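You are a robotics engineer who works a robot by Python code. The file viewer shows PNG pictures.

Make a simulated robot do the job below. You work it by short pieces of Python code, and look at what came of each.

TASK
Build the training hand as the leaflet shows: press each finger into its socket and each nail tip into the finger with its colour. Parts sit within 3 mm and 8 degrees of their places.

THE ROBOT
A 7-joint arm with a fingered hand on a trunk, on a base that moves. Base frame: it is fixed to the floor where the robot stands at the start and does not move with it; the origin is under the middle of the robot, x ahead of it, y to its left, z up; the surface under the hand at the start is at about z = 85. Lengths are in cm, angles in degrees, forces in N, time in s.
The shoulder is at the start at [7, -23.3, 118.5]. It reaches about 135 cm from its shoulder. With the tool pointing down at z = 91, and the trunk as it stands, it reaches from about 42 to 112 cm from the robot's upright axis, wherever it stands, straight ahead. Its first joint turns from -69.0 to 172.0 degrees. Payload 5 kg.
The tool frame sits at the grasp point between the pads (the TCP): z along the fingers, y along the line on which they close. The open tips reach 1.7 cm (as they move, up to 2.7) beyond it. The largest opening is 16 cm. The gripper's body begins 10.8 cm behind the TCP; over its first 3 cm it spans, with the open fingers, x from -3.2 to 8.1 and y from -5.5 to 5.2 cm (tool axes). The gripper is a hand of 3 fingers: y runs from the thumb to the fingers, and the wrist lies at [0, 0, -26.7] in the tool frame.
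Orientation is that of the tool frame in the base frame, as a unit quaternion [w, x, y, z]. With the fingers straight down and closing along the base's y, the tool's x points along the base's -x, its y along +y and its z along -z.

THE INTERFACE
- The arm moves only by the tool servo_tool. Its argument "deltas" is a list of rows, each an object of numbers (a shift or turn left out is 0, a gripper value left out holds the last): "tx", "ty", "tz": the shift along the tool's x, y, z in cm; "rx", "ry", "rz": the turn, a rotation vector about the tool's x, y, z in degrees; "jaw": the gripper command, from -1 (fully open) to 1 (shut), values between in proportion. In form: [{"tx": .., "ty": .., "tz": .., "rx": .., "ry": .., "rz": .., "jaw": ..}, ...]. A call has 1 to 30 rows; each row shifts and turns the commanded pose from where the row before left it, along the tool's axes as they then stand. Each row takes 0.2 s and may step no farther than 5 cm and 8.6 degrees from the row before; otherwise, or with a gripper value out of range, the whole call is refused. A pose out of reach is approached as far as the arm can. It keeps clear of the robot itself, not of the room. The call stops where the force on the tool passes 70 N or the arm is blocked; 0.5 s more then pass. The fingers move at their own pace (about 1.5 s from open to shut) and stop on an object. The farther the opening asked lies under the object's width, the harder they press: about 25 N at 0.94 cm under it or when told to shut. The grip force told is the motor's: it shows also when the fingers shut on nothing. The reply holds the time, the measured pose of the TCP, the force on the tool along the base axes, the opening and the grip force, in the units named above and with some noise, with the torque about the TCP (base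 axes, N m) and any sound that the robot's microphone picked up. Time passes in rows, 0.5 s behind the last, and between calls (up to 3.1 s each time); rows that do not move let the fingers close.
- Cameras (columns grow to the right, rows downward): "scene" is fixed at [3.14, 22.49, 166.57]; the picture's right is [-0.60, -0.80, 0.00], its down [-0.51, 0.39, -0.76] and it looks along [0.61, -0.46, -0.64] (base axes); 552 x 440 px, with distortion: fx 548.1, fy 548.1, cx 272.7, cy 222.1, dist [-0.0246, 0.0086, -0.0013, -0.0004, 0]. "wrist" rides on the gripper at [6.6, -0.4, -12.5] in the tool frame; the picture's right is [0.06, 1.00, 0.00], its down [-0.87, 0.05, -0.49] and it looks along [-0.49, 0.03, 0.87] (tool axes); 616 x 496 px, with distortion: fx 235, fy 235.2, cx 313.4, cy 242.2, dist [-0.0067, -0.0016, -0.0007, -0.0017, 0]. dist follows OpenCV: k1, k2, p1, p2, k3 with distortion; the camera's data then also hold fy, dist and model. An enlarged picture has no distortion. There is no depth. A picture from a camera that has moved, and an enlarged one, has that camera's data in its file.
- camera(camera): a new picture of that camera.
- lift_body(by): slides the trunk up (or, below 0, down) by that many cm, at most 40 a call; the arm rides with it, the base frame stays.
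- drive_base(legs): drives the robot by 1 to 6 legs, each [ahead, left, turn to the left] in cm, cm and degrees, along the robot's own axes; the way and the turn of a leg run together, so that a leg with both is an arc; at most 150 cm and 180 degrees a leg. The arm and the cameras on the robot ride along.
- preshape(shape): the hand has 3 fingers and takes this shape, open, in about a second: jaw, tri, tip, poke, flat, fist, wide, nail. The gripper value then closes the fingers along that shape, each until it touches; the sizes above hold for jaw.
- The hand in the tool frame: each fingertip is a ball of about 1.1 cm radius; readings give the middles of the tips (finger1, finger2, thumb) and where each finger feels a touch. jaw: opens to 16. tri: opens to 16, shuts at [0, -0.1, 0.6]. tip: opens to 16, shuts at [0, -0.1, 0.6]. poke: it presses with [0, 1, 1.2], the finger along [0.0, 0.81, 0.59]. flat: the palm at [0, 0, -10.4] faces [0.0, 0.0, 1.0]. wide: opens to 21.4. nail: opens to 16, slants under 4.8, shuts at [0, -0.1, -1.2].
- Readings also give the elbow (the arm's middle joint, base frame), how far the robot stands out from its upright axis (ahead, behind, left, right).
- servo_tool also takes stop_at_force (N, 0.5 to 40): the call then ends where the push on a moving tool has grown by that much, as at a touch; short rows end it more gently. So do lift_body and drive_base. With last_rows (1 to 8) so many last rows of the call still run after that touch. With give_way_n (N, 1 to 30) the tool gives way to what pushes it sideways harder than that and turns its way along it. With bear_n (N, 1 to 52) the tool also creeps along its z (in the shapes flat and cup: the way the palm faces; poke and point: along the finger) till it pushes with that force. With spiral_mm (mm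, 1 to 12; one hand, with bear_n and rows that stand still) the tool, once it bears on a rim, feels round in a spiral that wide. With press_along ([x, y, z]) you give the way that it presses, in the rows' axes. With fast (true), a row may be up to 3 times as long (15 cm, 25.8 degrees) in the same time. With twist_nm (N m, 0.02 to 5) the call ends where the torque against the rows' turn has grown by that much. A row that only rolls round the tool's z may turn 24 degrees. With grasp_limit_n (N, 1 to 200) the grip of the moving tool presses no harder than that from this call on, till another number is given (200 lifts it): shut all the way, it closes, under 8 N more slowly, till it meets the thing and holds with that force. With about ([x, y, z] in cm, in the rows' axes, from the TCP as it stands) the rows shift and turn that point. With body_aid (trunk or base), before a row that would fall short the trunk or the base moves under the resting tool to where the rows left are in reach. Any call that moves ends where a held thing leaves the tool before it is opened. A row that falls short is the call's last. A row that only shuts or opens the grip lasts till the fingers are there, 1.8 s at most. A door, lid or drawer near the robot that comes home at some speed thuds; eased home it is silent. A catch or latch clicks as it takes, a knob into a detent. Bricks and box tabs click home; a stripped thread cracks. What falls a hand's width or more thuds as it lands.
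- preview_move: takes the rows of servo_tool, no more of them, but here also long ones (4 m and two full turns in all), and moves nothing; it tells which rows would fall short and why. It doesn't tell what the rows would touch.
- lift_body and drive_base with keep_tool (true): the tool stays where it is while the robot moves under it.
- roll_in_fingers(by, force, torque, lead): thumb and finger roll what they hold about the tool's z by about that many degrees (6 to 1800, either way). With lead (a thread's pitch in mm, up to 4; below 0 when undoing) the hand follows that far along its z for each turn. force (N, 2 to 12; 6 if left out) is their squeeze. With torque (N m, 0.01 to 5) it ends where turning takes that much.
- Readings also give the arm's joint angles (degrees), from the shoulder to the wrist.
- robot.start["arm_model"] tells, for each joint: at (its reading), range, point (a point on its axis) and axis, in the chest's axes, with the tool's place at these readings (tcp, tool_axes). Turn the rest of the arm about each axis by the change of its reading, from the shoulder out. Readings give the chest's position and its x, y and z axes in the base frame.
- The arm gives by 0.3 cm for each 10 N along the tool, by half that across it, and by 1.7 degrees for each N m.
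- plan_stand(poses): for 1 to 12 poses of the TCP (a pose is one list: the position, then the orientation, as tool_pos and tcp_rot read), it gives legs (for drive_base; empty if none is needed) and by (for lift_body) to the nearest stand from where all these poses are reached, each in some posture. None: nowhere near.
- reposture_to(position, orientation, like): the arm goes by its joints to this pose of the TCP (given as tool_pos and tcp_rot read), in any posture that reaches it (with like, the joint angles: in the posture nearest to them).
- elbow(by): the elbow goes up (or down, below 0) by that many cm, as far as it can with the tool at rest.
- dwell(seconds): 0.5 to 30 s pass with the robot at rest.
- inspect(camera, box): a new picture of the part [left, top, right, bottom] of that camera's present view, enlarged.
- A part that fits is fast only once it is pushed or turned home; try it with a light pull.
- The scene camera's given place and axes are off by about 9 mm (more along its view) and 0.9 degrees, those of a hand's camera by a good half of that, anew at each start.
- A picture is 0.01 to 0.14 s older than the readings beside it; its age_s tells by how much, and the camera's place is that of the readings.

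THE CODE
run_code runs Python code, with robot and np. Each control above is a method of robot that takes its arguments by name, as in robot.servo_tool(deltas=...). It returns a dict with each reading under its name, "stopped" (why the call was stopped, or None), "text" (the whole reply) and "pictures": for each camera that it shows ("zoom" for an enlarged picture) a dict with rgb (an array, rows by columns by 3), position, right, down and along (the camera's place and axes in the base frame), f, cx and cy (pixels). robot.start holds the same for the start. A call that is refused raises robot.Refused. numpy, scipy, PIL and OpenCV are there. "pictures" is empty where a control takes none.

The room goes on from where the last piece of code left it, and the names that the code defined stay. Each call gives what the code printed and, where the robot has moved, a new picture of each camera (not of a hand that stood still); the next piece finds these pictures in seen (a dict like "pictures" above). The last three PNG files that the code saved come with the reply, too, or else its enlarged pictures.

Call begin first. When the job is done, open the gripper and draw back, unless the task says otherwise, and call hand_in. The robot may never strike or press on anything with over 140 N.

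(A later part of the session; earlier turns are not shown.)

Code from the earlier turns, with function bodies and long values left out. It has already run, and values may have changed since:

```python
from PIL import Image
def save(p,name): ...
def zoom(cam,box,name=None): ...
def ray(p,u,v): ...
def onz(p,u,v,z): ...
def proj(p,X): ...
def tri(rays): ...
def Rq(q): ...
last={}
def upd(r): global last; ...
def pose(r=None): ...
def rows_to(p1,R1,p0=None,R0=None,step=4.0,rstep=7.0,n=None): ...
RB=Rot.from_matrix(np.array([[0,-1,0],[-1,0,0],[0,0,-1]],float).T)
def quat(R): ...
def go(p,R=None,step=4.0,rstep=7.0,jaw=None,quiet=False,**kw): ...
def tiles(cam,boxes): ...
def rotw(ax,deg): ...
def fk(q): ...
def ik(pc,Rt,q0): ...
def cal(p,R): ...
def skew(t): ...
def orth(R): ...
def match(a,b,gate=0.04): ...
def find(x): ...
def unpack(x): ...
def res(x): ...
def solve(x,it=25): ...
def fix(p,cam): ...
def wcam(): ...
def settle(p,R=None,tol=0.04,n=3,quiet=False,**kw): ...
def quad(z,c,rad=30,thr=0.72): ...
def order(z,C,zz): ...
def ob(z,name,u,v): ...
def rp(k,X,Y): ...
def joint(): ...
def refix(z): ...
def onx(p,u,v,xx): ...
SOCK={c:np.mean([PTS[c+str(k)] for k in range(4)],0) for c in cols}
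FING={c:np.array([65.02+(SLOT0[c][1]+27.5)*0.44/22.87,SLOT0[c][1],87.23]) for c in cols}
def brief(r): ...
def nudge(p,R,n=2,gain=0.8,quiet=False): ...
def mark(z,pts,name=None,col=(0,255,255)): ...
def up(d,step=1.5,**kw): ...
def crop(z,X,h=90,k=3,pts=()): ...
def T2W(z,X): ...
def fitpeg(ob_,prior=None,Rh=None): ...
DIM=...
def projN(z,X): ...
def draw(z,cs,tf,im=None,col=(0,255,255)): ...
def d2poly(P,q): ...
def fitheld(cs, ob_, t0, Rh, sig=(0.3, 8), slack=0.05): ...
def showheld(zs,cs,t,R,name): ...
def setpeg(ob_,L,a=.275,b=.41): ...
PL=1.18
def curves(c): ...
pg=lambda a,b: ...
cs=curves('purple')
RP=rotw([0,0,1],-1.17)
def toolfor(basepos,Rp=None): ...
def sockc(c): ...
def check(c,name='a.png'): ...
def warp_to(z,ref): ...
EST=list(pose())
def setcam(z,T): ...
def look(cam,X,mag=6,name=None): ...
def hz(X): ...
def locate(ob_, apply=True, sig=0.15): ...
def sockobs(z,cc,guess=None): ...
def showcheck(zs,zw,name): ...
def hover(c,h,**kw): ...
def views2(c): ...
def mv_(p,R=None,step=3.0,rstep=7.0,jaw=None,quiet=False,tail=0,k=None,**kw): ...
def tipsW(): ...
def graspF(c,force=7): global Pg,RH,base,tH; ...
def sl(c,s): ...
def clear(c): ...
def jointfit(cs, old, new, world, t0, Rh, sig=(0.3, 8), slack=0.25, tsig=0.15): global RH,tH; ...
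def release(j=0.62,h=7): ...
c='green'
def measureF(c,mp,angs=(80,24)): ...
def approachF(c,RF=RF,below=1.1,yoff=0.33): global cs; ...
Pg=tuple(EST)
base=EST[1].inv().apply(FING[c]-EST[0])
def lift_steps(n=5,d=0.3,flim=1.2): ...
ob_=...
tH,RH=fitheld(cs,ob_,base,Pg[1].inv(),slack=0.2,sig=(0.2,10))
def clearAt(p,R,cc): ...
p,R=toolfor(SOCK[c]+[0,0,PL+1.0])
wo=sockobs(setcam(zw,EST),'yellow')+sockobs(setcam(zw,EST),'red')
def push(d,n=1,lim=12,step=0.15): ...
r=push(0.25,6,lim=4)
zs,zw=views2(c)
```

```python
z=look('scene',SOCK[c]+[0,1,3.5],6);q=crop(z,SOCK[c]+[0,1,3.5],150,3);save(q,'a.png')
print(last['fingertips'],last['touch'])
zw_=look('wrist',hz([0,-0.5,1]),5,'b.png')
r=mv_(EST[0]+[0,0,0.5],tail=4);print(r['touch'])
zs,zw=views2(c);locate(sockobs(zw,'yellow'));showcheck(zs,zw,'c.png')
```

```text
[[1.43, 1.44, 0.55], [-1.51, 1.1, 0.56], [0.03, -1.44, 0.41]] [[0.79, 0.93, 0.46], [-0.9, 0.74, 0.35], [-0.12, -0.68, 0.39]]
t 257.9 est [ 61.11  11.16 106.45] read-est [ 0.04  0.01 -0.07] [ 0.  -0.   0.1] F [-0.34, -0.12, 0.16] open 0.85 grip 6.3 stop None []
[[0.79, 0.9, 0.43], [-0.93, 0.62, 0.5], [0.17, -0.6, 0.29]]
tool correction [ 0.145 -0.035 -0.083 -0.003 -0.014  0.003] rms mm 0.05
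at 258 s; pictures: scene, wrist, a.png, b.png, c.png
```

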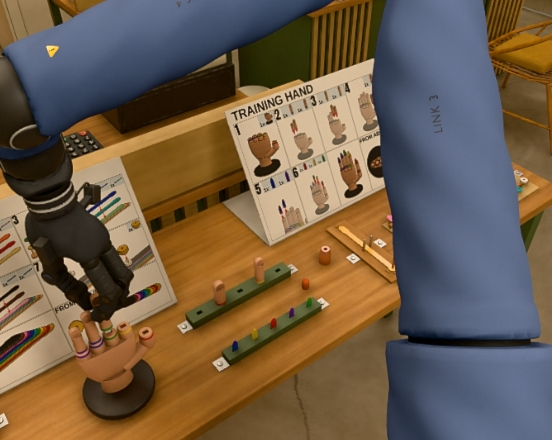

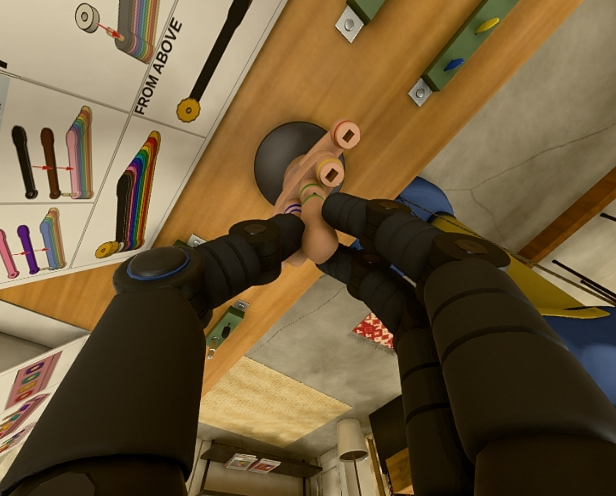

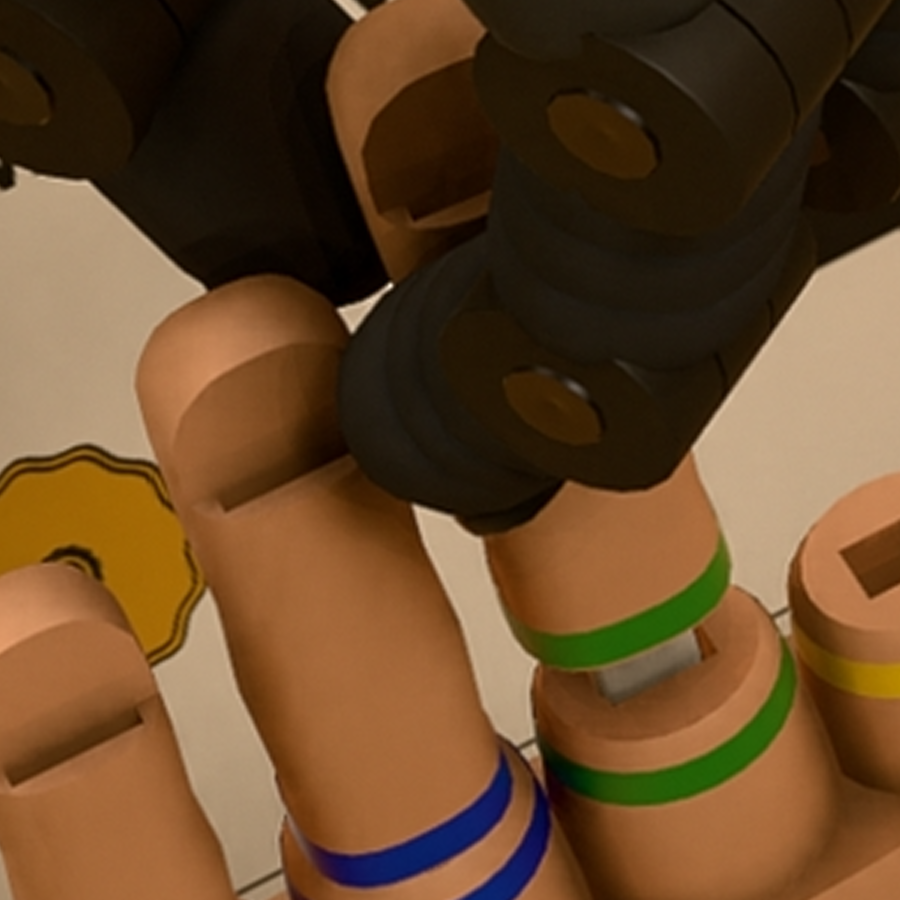

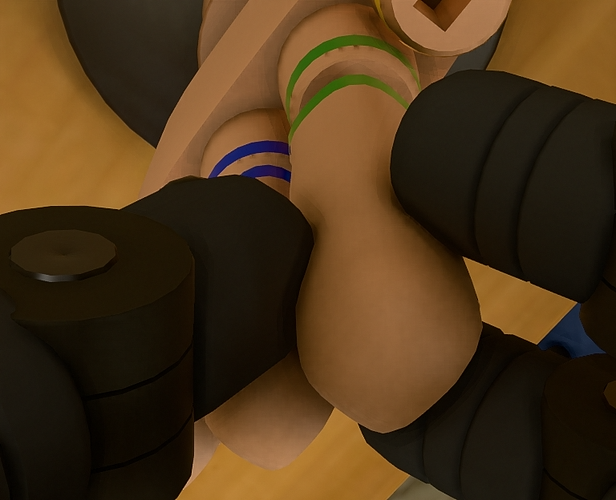

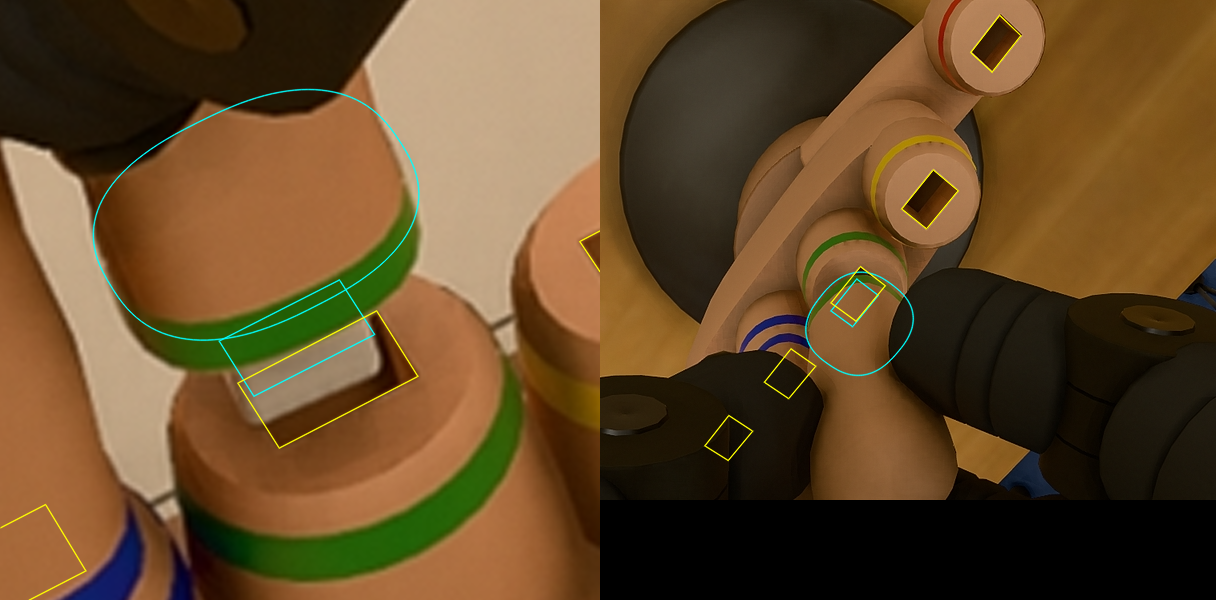

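```python
def leanR(ax=3.5,yaw=-4): return rotw([1,0,0],ax)*rotw([0,0,1],yaw)*RP
def hover(c,h,Rp=None,off=(0,0),**kw):
    Rp=RP if Rp is None else Rp
    p,R=toolfor(SOCK[c]+[off[0],off[1],h]+Rp.apply([0,0,PL]),Rp);return mv_(p,R,step=0.7,tail=2,**kw)
Rl=leanR();print(Rl.apply([0,0,1]))
hover(c,0.7,Rl,stop_at_force=3)
zs,zw=views2(c);locate(sockobs(zw,'yellow'))
wz=look('wrist',hz([0,0,1]),6);zt=look('scene',hz(tH+[0,0,-2.6]),6);zt=crop(zt,hz(tH+[0,0,-2.8]),150,2)
Image.fromarray(np.hstack([zs['rgb'],zt['rgb'],np.pad(wz['rgb'],((0,100),(0,0),(0,0)))])).save('a.png')
```

```text
[-0.    -0.061  0.998]
t 259.0 est [ 61.185  10.65  106.638] read-est [-0.075  0.01  -0.128] [ 0.2 -0.1 -0.1] F [-0.22, 0.14, -0.1] open 0.86 grip 6.4 stop None []
tool correction [-0.014 -0.007 -0.039 -0.002 -0.    -0.004] rms mm 0.05
at 259 s; pictures: scene, wrist, a.png
```

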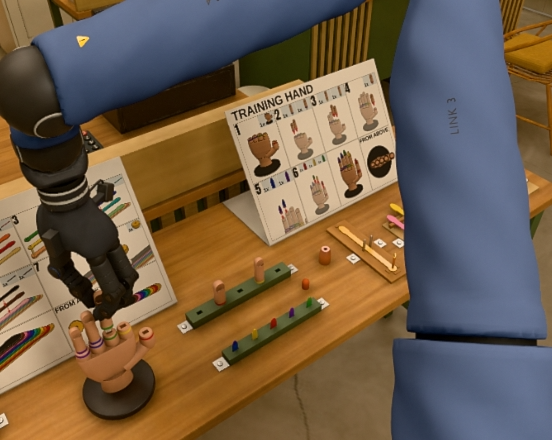

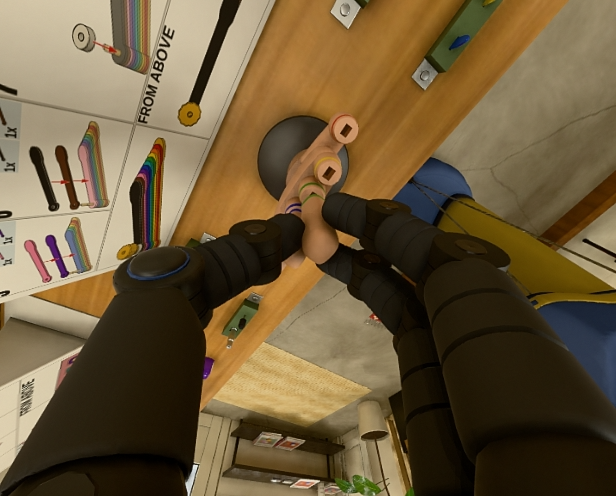

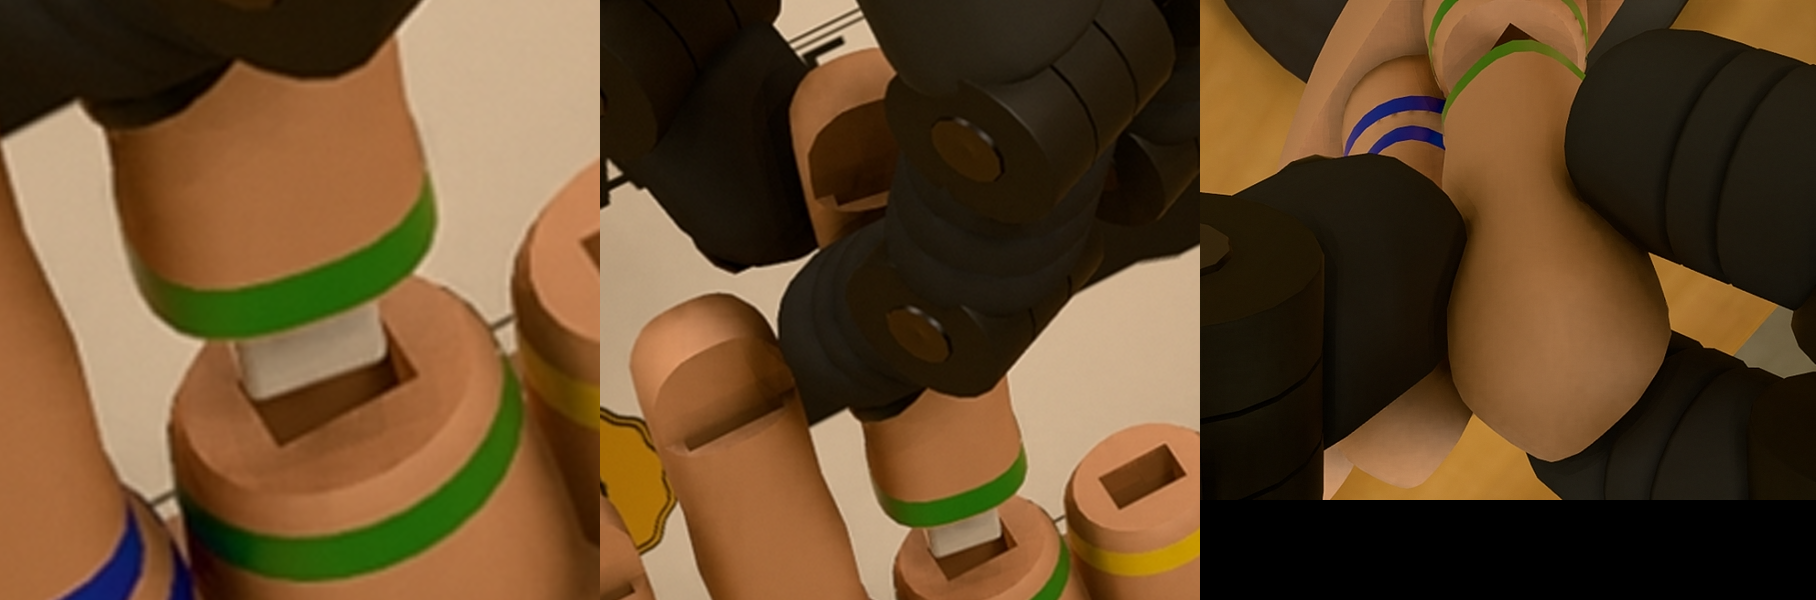

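```python
new=[(zs,pg(-1,1),[(250,401)]),(zs,pg(-1,-1),[(389,357)]),(zs,'rb',[(145,300),(175,330),(215,340),(290,327),(370,300),(425,260)]),(zs,'rt',[(180,285),(230,290),(300,275),(380,240)]),
(zt,'face',[(209,165),(220,130),(250,108),(283,99)]),(zt,sl(c,1),[(237,208)]),
(wz,'rb',[(245,100),(270,62),(305,41),(335,41),(380,70)]),(wz,'rt',[(280,66),(315,51),(350,60)]),(wz,'face',[(355,461),(385,452),(435,405)])]
wo=sockobs(setcam(zw,EST),'yellow')+sockobs(setcam(zw,EST),'red')
tH0,RH0=tH.copy(),RH
jointfit(cs,[],new,wo,tH0,RH0,sig=(0.2,6))
print('peg bottom - socket',hz(tH+RH.apply([0,0,-PL]))-SOCK[c],np.degrees((EST[1]*RH*RP.inv()).as_rotvec()))
showheld([setcam(z,EST) for z in (zs,zt,wz)],cs,tH,RH,'a.png')
clearAt(*toolfor(SOCK[c]),'blue')
```

```text
shift [-0.059  0.009 -0.028] rot [ 0.2  0.9 -5. ] tool [-0.05   0.032 -0.197  0.005  0.001  0.063] rms mm 0.21 slack []
peg bottom - socket [-0.115  0.083  0.495] [ 3.776  1.135 -8.918]
blue [ 2.19  0.31 -0.1 ] ball z - top [-1.65 -1.83 -1.76] yaw [-2.6  3.  38.6]
at 259 s; pictures: a.png
```

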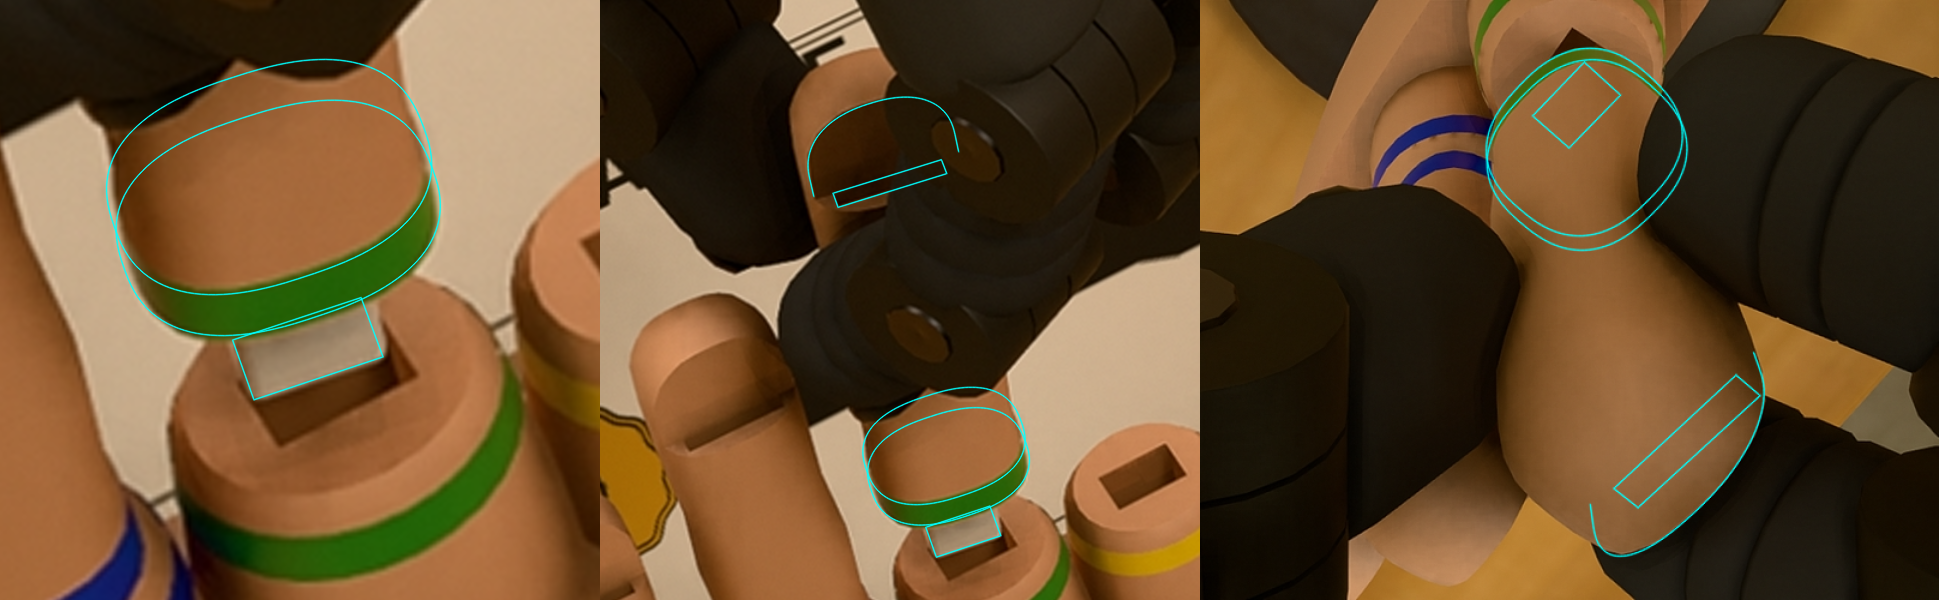

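```python
Rl=rotw([0,1,0],2)*rotw([1,0,0],6)*rotw([0,0,1],-1.5)*RP
hover(c,0.6,Rl,stop_at_force=3)
hover(c,0.15,Rl,stop_at_force=3)
zs,zw=views2(c);showcheck(zs,zw,'b.png');print(last['touch'])
```

```text
t 260.1 est [ 61.332  10.418 106.488] read-est [-0.022  0.092  0.222] [-0.  -0.  -0.1] F [0.02, 0.01, -0.19] open 0.86 grip 6.4 stop None []
t 260.8 est [ 61.332  10.418 106.038] read-est [-0.052  0.082  0.112] [-0.  -0.  -0.1] F [0.18, 0.26, -0.45] open 0.86 grip 5.7 stop None []
[[0.85, 1.04, 0.5], [-0.9, 0.72, 0.47], [0.19, -0.62, 0.36]]
at 261 s; pictures: scene, wrist, b.png
```

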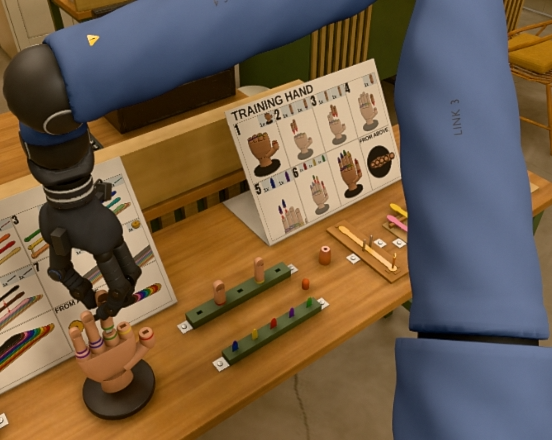

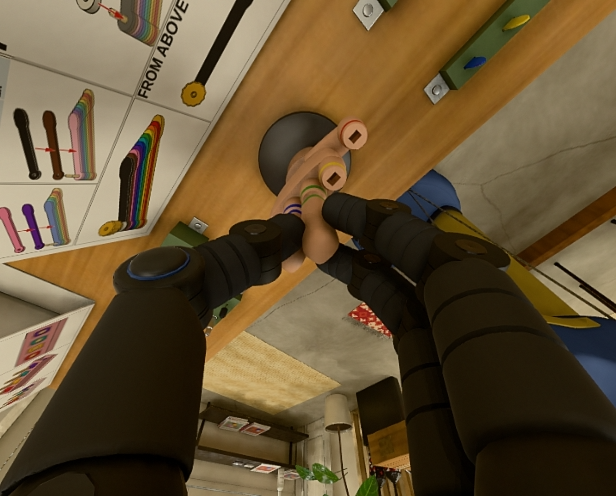

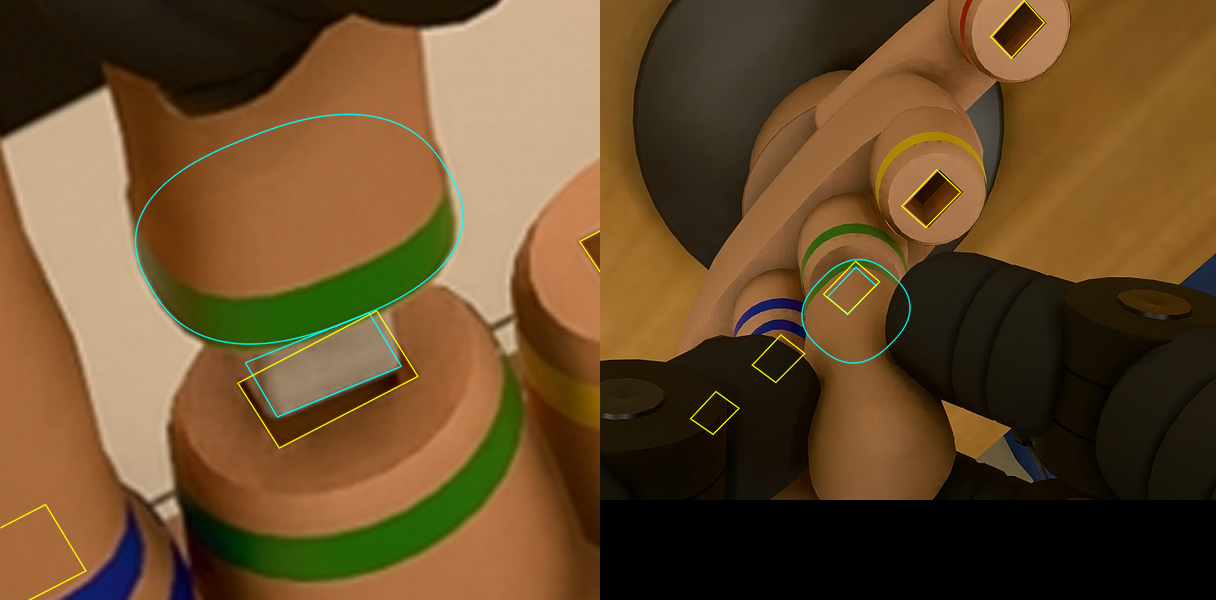

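```python
def pushv(v,n=1,lim=3):
    for i in range(n):
        r=mv_(EST[0]+v,step=0.15,tail=2,stop_at_force=lim+2,quiet=True)
        F=np.array(r.get('mean force',r['ft_force']));h=[l for l in r['text'].split('\n') if 'heard' in l]
        print('est',EST[0].round(2),'F',F,'open',r['opening'],r.get('touch'),r['stopped'],h)
        if r['stopped'] or np.linalg.norm(F)>lim or h: break
    return r
r=pushv(np.array([-0.025,0.08,-1])*0.2,6,lim=2.5)
print('peg bottom - socket',hz(tH+RH.apply([0,0,-PL]))-SOCK[c])
zs,zw=views2(c);showcheck(zs,zw,'b.png')
```

```text
est [ 61.33  10.43 105.84] F [ 0.03 -0.06 -0.19] open 0.82 [[0.76, 1.01, 0.52], [-0.84, 0.73, 0.44], [0.21, -0.5, 0.31]] None []
est [ 61.32  10.45 105.64] F [-0.29 -0.02  2.32] open 0.87 [[0.84, 1.03, 0.5], [-0.93, 0.7, 0.51], [0.12, -0.63, 0.3]] None []
est [ 61.32  10.47 105.44] F [-0.54  0.51 -0.38] open 0.68 [[0.76, 0.9, 0.51], [-0.9, 0.75, 0.58], [0.06, -0.52, 0.26]] None []
est [ 61.31  10.48 105.24] F [-0.32 -0.31  0.48] open 0.69 [[0.86, 1.0, 0.47], [-0.9, 0.7, 0.53], [0.17, -0.61, 0.4]] None []
est [ 61.31  10.5  105.04] F [-0.24  0.16  2.42] open 0.71 [[0.85, 1.02, 0.49], [-0.9, 0.75, 0.59], [0.1, -0.65, 0.38]] None []
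est [ 61.3   10.51 104.84] F [-0.53 -0.64  4.96] open 0.71 [[0.83, 0.99, 0.38], [-0.85, 0.65, 0.65], [0.1, -0.56, 0.37]] None []
peg bottom - socket [-0.028  0.092 -1.05 ]
at 268 s; pictures: scene, wrist, b.png
```

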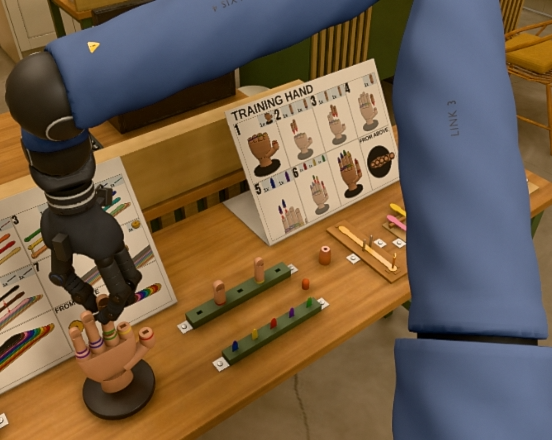

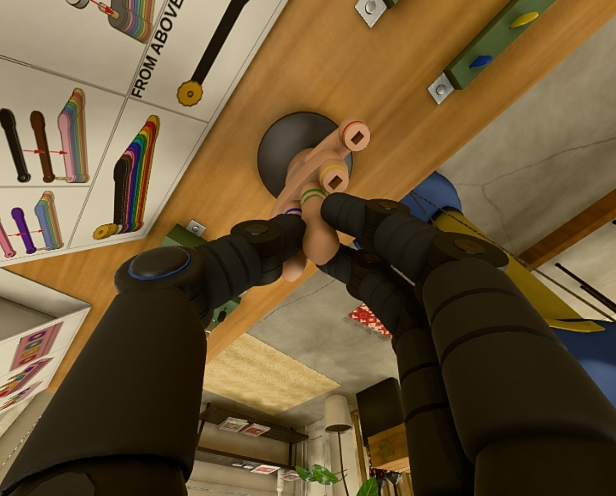

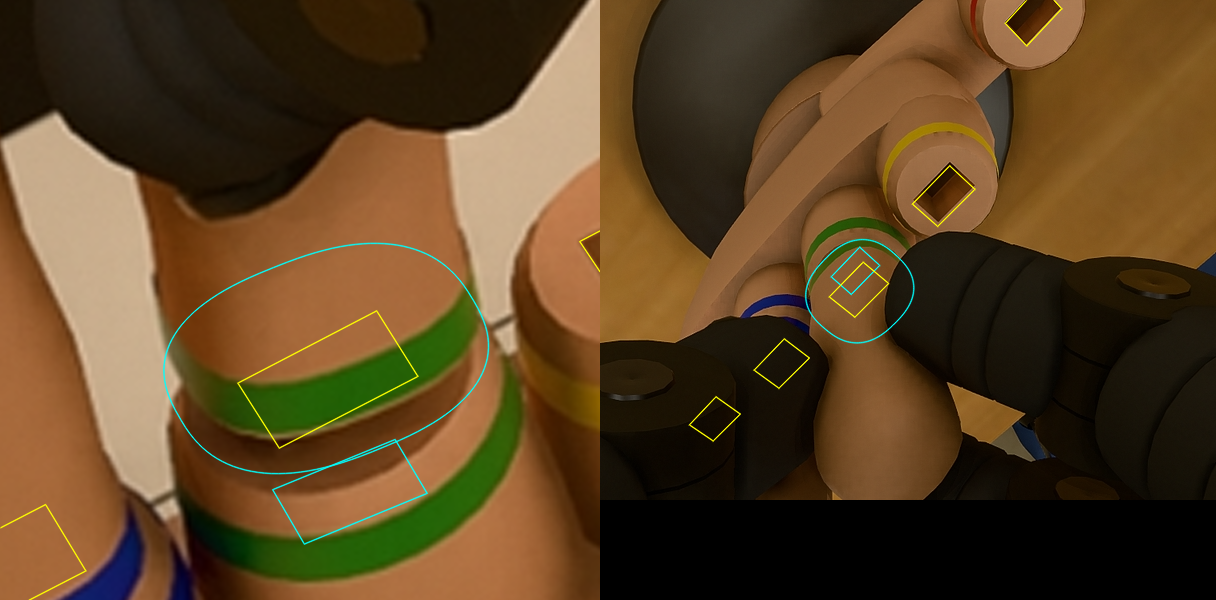

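```python
mv_(EST[0]+[0,0,0.12],tail=2)
release(0.6,h=6)
z=look('scene',SOCK[c]+[0,0,3],6);im=z['rgb'].copy()
draw(z,curves(c),lambda C:SOCK[c]+RP.apply(C),im)
Image.fromarray(np.hstack([z['rgb'],im])).save('b.png')
```

```text
t 268.2 est [ 61.302  10.514 104.958] read-est [-0.002  0.066  0.352] [-0. -0. -0.] F [-0.18, -0.76, 4.08] open 0.71 grip 8.3 stop None []
3.29 None [-0.13, 0.08, 0.43]
t 273.1 est [ 61.292  10.537 111.013] read-est [-0.022  0.053  0.127] [-0. -0. -0.] F [0.4, 0.0, -0.3] open 3.29 grip 0.0 stop None []
at 273 s; pictures: scene, wrist, b.png
```

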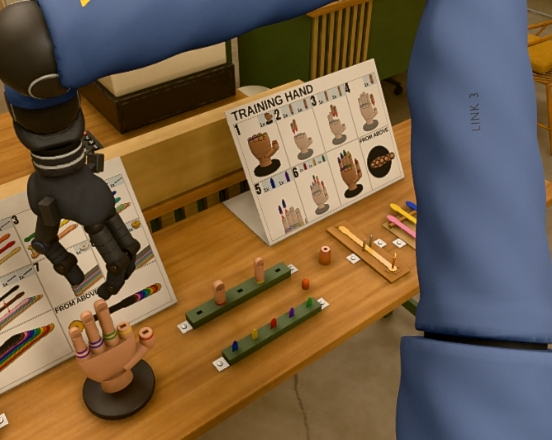

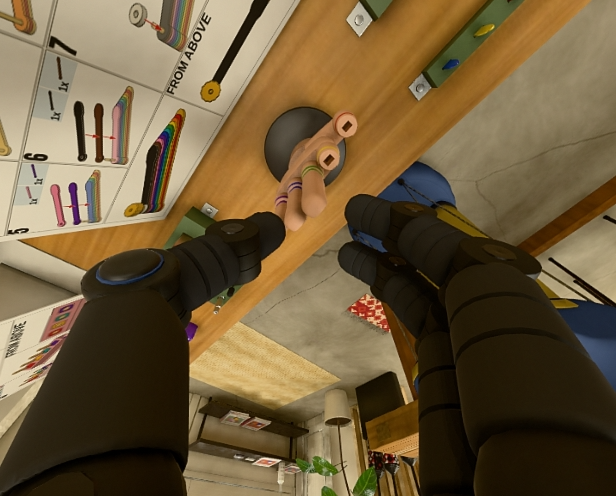

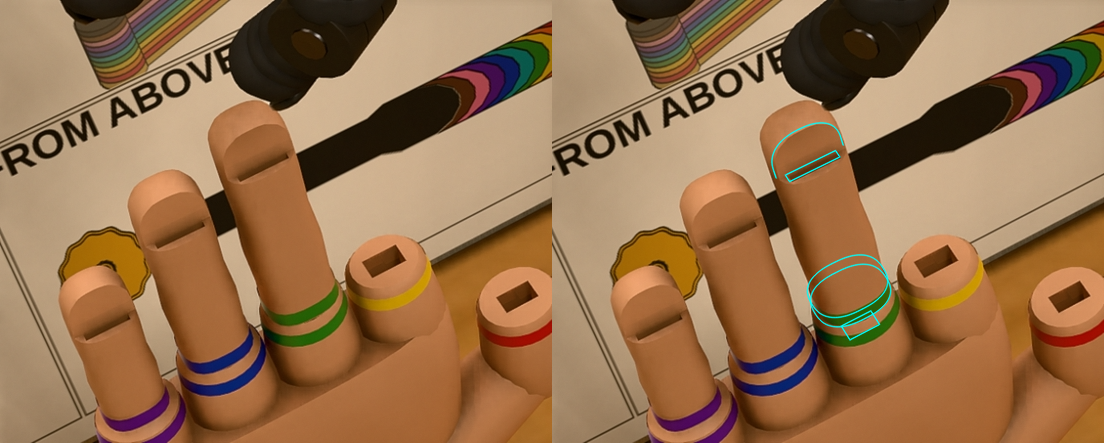

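```python
def presstop(X,R=RB,flim=7,ball=2,maxd=1.2):
    # X: top point of the part; press with one ball of the shut hand
    r=upd(robot.servo_tool(deltas=[{'jaw':1.0},{'tx':0},{'tx':0}],grasp_limit_n=10));b=np.array(r['fingertips'][ball]);print(r['fingertips'])
    p=np.array(X)+[0,0,1.1]-R.apply(b)
    mv_(p+[0,0,2.5],R,tail=1);r=mv_(p+[0,0,0.4],R,step=0.5,stop_at_force=2,tail=1)
    return p
mv_(EST[0]+[0,0,2],RB)
top=SOCK[c]+[0.05,0,DIM[c]['hs']+1.25]
p=presstop(top)
z=look('scene',top,6);zw=look('wrist',top,5)
Image.fromarray(np.hstack([np.pad(mark(z,[top]+list(tipsW())),((0,57),(0,0),(0,0))),mark(zw,[top]+list(tipsW()))])).save('a.png')
```

```text
t 274.7 est [ 61.231  10.473 113.106] read-est [-0.061 -0.063  0.094] [ 0.3 -0.  -0.2] F [0.9, -0.9, 0.4] open 3.29 grip 0.1 stop None []
[[1.55, 0.64, 0.47], [-1.45, 0.43, 0.64], [0.03, -0.63, 0.44]]
t 277.8 est [ 60.2    10.861 110.922] read-est [ 0.02  -0.001 -0.012] [0.2 0.  0. ] F [1.1, -0.3, 0.1] open 0.01 grip 9.8 stop None []
t 279.3 est [ 60.185  10.876 108.849] read-est [-0.015  0.034  0.051] [-0.1 -0.2 -0.1] F [0.7, -1.2, -1.3] open 0.01 grip 9.8 stop None []
at 279 s; pictures: scene, wrist, a.png
```

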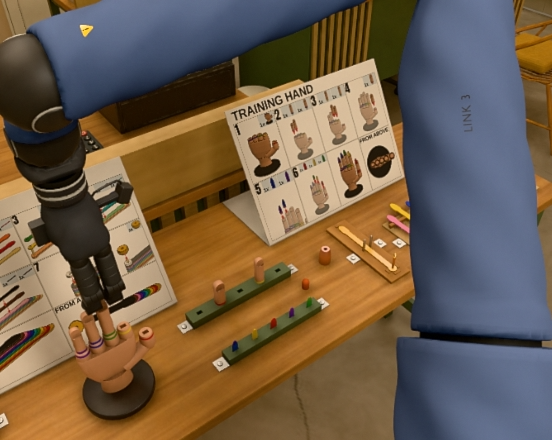

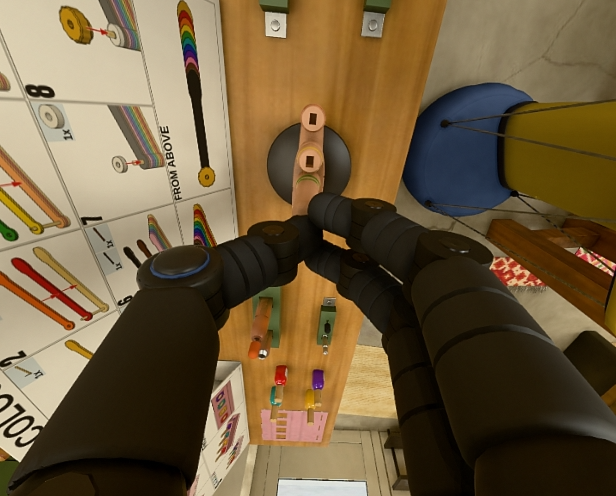

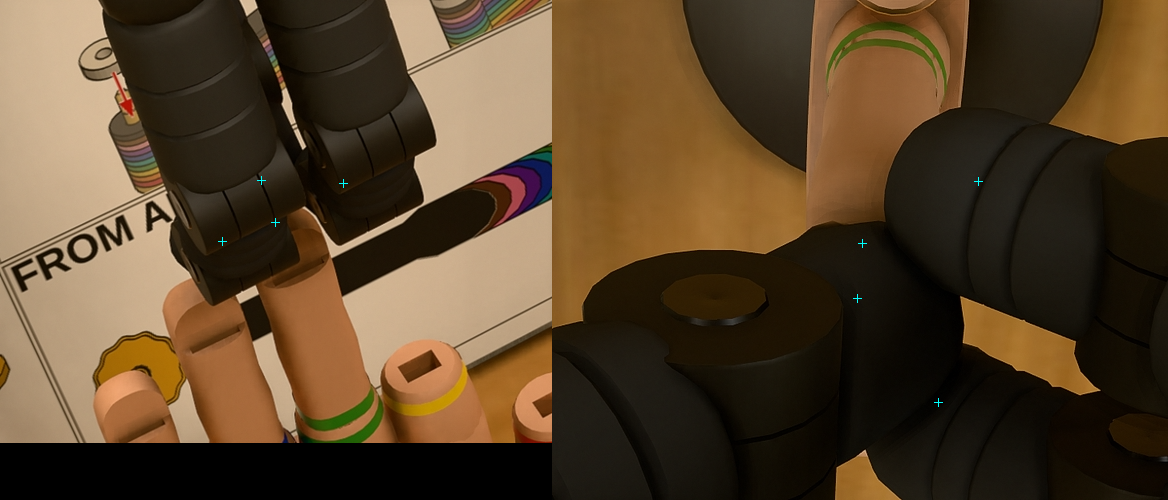

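```python
r=pushv(np.array([0,0,-0.15]),7,lim=6.5)
```

```text
est [ 60.19  10.88 108.7 ] F [0.23 0.08 0.21] open 0.01 None None []
est [ 60.19  10.88 108.55] F [-0.3  -0.01 -0.34] open 0.01 None None []
est [ 60.19  10.88 108.4 ] F [-0.3   1.4   2.12] open 0.01 None None ['heard: snap']
at 282 s; pictures: scene, wrist
```

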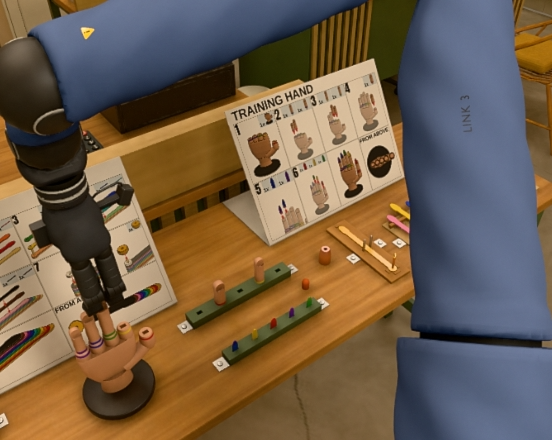

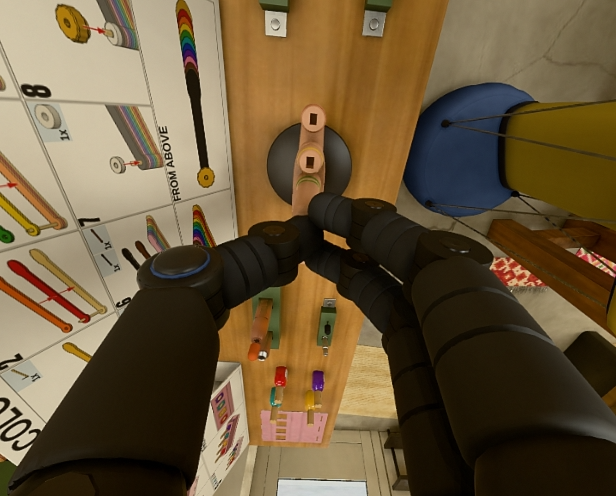

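```python
r=pushv(np.array([0,0,-0.1]),1,lim=6.5)
mv_(EST[0]+[0,0,4],step=1.5)
c='yellow';RF2=rotw([0,0,1],18)*RB
mv_([63,-10,112],RF2,jaw=0.58)
g,zg=approachF(c,RF2,below=0.9,yoff=0.3)
```

```text
est [ 60.19  10.88 108.3 ] F [-0.51 -0.71  3.76] open 0.01 None None []
t 284.3 est [ 60.217  10.892 112.293] read-est [ 0.073  0.038 -0.013] [ 0.  -0.1 -0. ] F [-0.2, -0.3, 0.1] open 0.01 grip 10.6 stop None []
t 286.4 est [ 63.01   -9.94  112.015] read-est [0.01  0.06  0.015] [-0.2 -0.  -0.2] F [1.0, 0.1, 0.0] open 3.33 grip 0.1 stop None []
t 288.2 est [ 65.414 -20.573 102.647] read-est [-0.024 -0.047  0.023] [0.1 0.1 0.4] F [0.4, 0.3, -0.4] open 3.33 grip 0.1 stop None []
t 289.6 est [ 65.464 -20.483  96.132] read-est [0.026 0.043 0.008] [0.1 0.1 0.2] F [0.4, 0.4, -0.6] open 3.33 grip 0.1 stop None []
t 292.0 est [ 65.444 -20.533  91.64 ] read-est [ 0.016 -0.017  0.04 ] [0.1 0.2 0.2] F [0.63, -0.04, -0.16] open 3.33 grip 0.1 stop None []
at 292 s; pictures: scene, wrist, a.png
```

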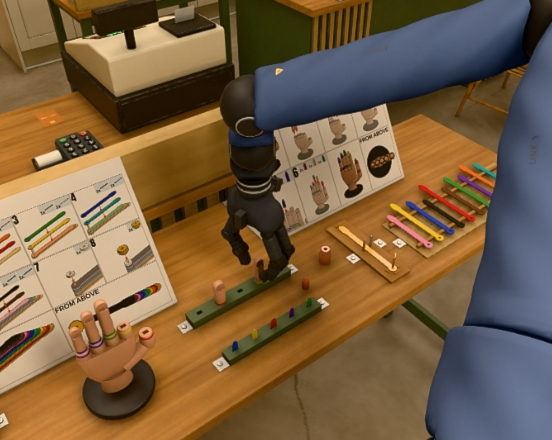

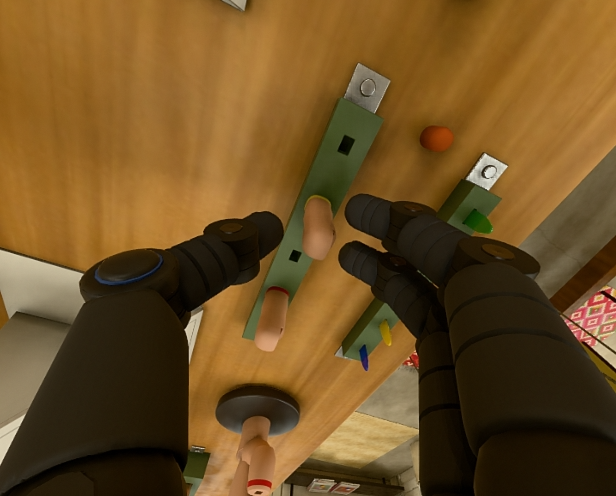

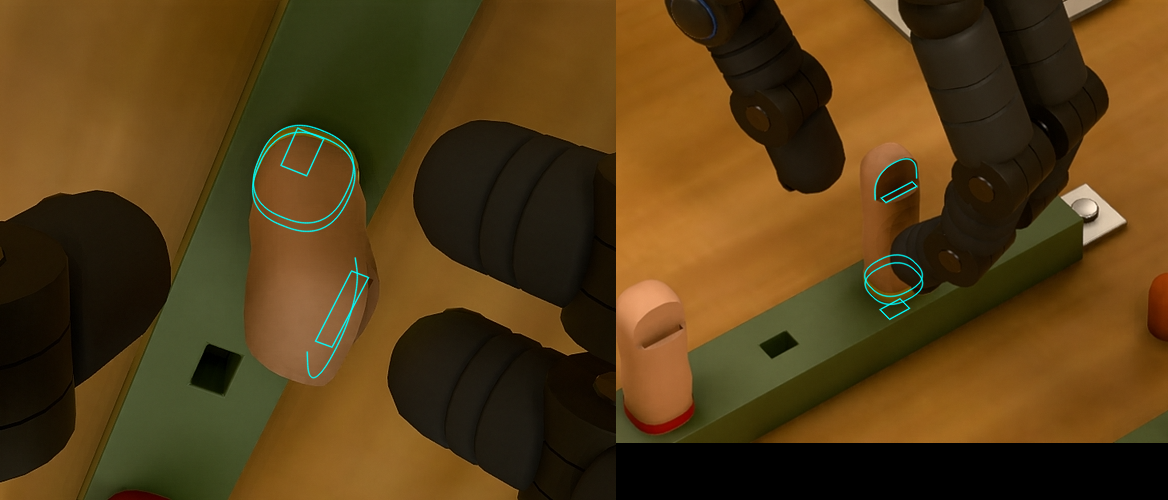

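```python
def graspF(c,force=7):
    global tH,RH,base,Pg
    r=upd(robot.servo_tool(deltas=[{'jaw':1.0}]+[{'tx':0}]*8,grasp_limit_n=force));print(r['opening'],r['finger_force'],r['fingertips'],r.get('touch'),r['mean force'])
    Pg=tuple(EST);base=EST[1].inv().apply(FING[c]-EST[0]);tH,RH=base,EST[1].inv()*RP
    z1=look('wrist',hz(tH+[0,0,-3]),4)
    ok=lift_steps(6,flim=2.2)
    z2=look('wrist',hz(tH+[0,0,-3]),4);zs=look('scene',hz(tH+[0,0,-2]),6)
    Image.fromarray(np.hstack([z1['rgb'],z2['rgb'],np.pad(zs['rgb'],((0,57),(0,0),(0,0)))])).save('b.png');return ok
graspF(c,7)
```

```text
0.88 6.7 [[1.45, 1.34, 0.55], [-1.53, 1.64, 0.56], [0.0, -1.51, 0.55]] [[0.79, 0.85, 0.6], [-0.99, 0.91, 0.45], [-0.1, -0.62, 0.43]] [0.03, -0.06, 0.08]
91.94 [ 0.18 -0.04 -0.56] 0.9 6.7 [[0.81, 0.98, 0.69], [-0.96, 0.88, 0.39], [-0.13, -0.63, 0.42]] None
92.24 [ 0.24 -0.01 -0.17] 0.9 7.0 [[0.83, 0.88, 0.58], [-1.07, 0.82, 0.42], [-0.19, -0.66, 0.36]] None
92.54 [ 0.42 -0.08 -0.1 ] 0.9 6.9 [[0.81, 0.89, 0.61], [-1.05, 0.91, 0.42], [-0.12, -0.58, 0.39]] None
92.84 [-0.01 -0.12 -0.24] 0.9 7.3 [[0.82, 0.91, 0.61], [-1.0, 0.95, 0.4], [-0.07, -0.62, 0.43]] None
93.14 [-0.14 -0.24  0.02] 0.9 7.4 [[0.81, 0.85, 0.6], [-1.0, 0.92, 0.25], [-0.08, -0.63, 0.41]] None
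93.44 [-0.01  0.11 -0.34] 0.9 7.5 [[0.74, 0.8, 0.59], [-0.99, 0.88, 0.24], [-0.07, -0.6, 0.4]] None
at 302 s; pictures: scene, wrist, b.png
```

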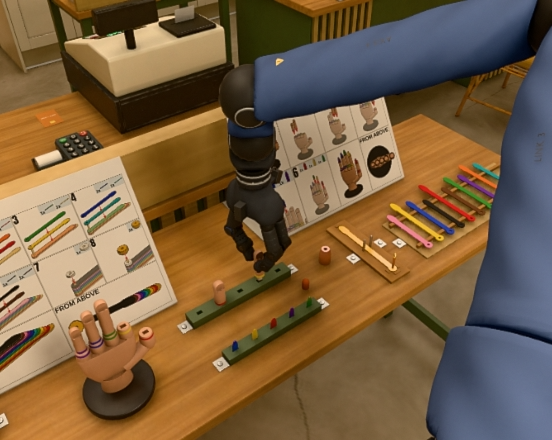

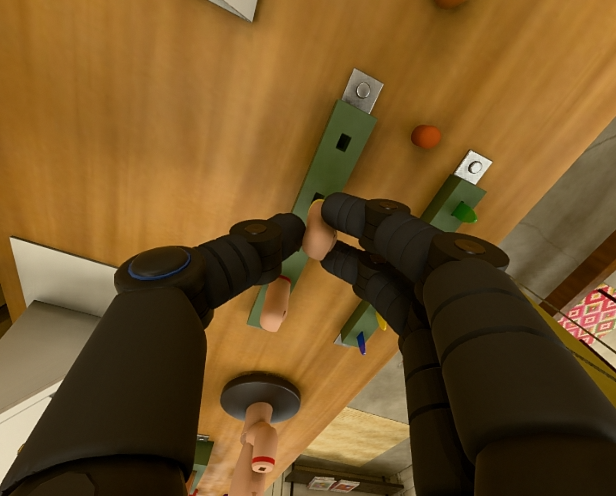

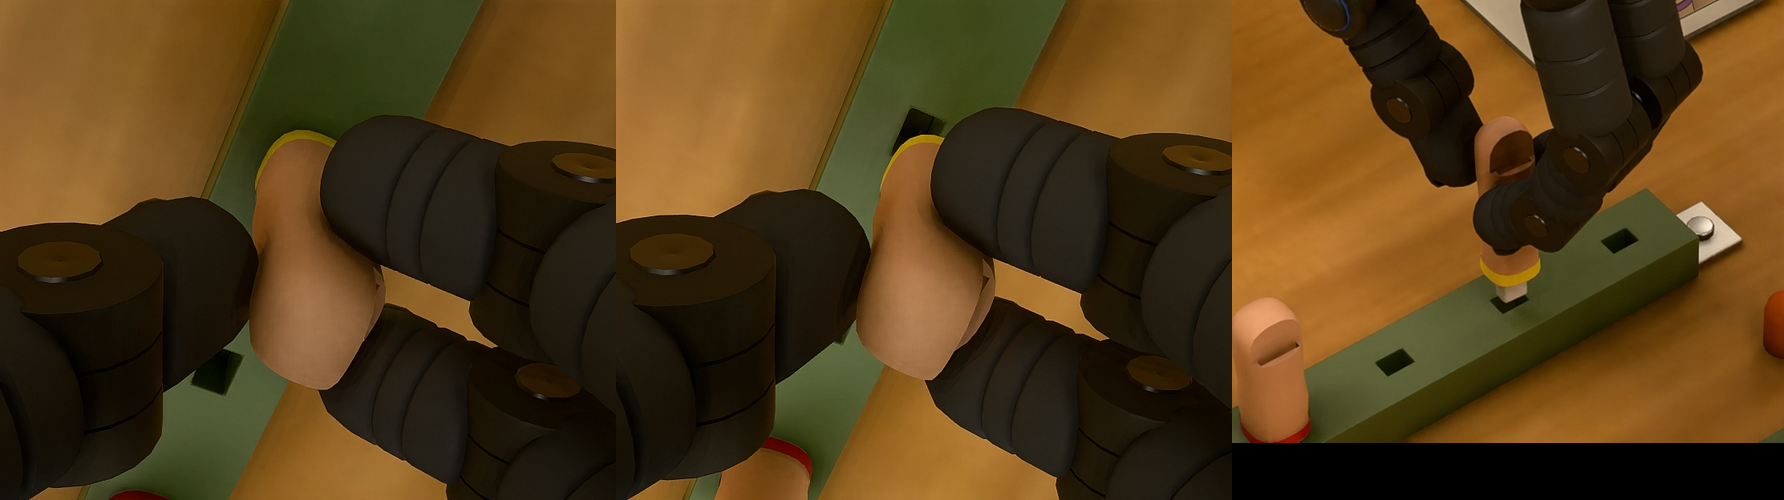

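```python
mv_(EST[0]+[0,0,4],step=1.5)
M=measureF(c,[60.8,3,113])
```

```text
t 303.2 est [ 65.494 -20.532  97.446] read-est [0.116 0.002 0.014] [-0.  -0.2  0. ] F [0.0, -0.3, -0.6] open 0.91 grip 7.2 stop None []
t 307.3 est [ 60.89    2.985 112.97 ] read-est [ 0.09  -0.015 -0.03 ] [ 0.   0.1 -0.1] F [0.28, 0.53, -0.35] open 0.72 grip 7.5 stop None []
t 309.6 est [ 60.86   2.98 113.  ] read-est [ 0.06 -0.02  0.  ] [-0.1  0.1 -0.3] F [-0.04, 0.09, -0.11] open 0.72 grip 6.7 stop None []
[[1.45, 1.34, 0.55], [-1.56, 1.42, 0.58], [-0.03, -1.49, 0.49]] 6.7
at 310 s; pictures: scene, wrist, a.png
```

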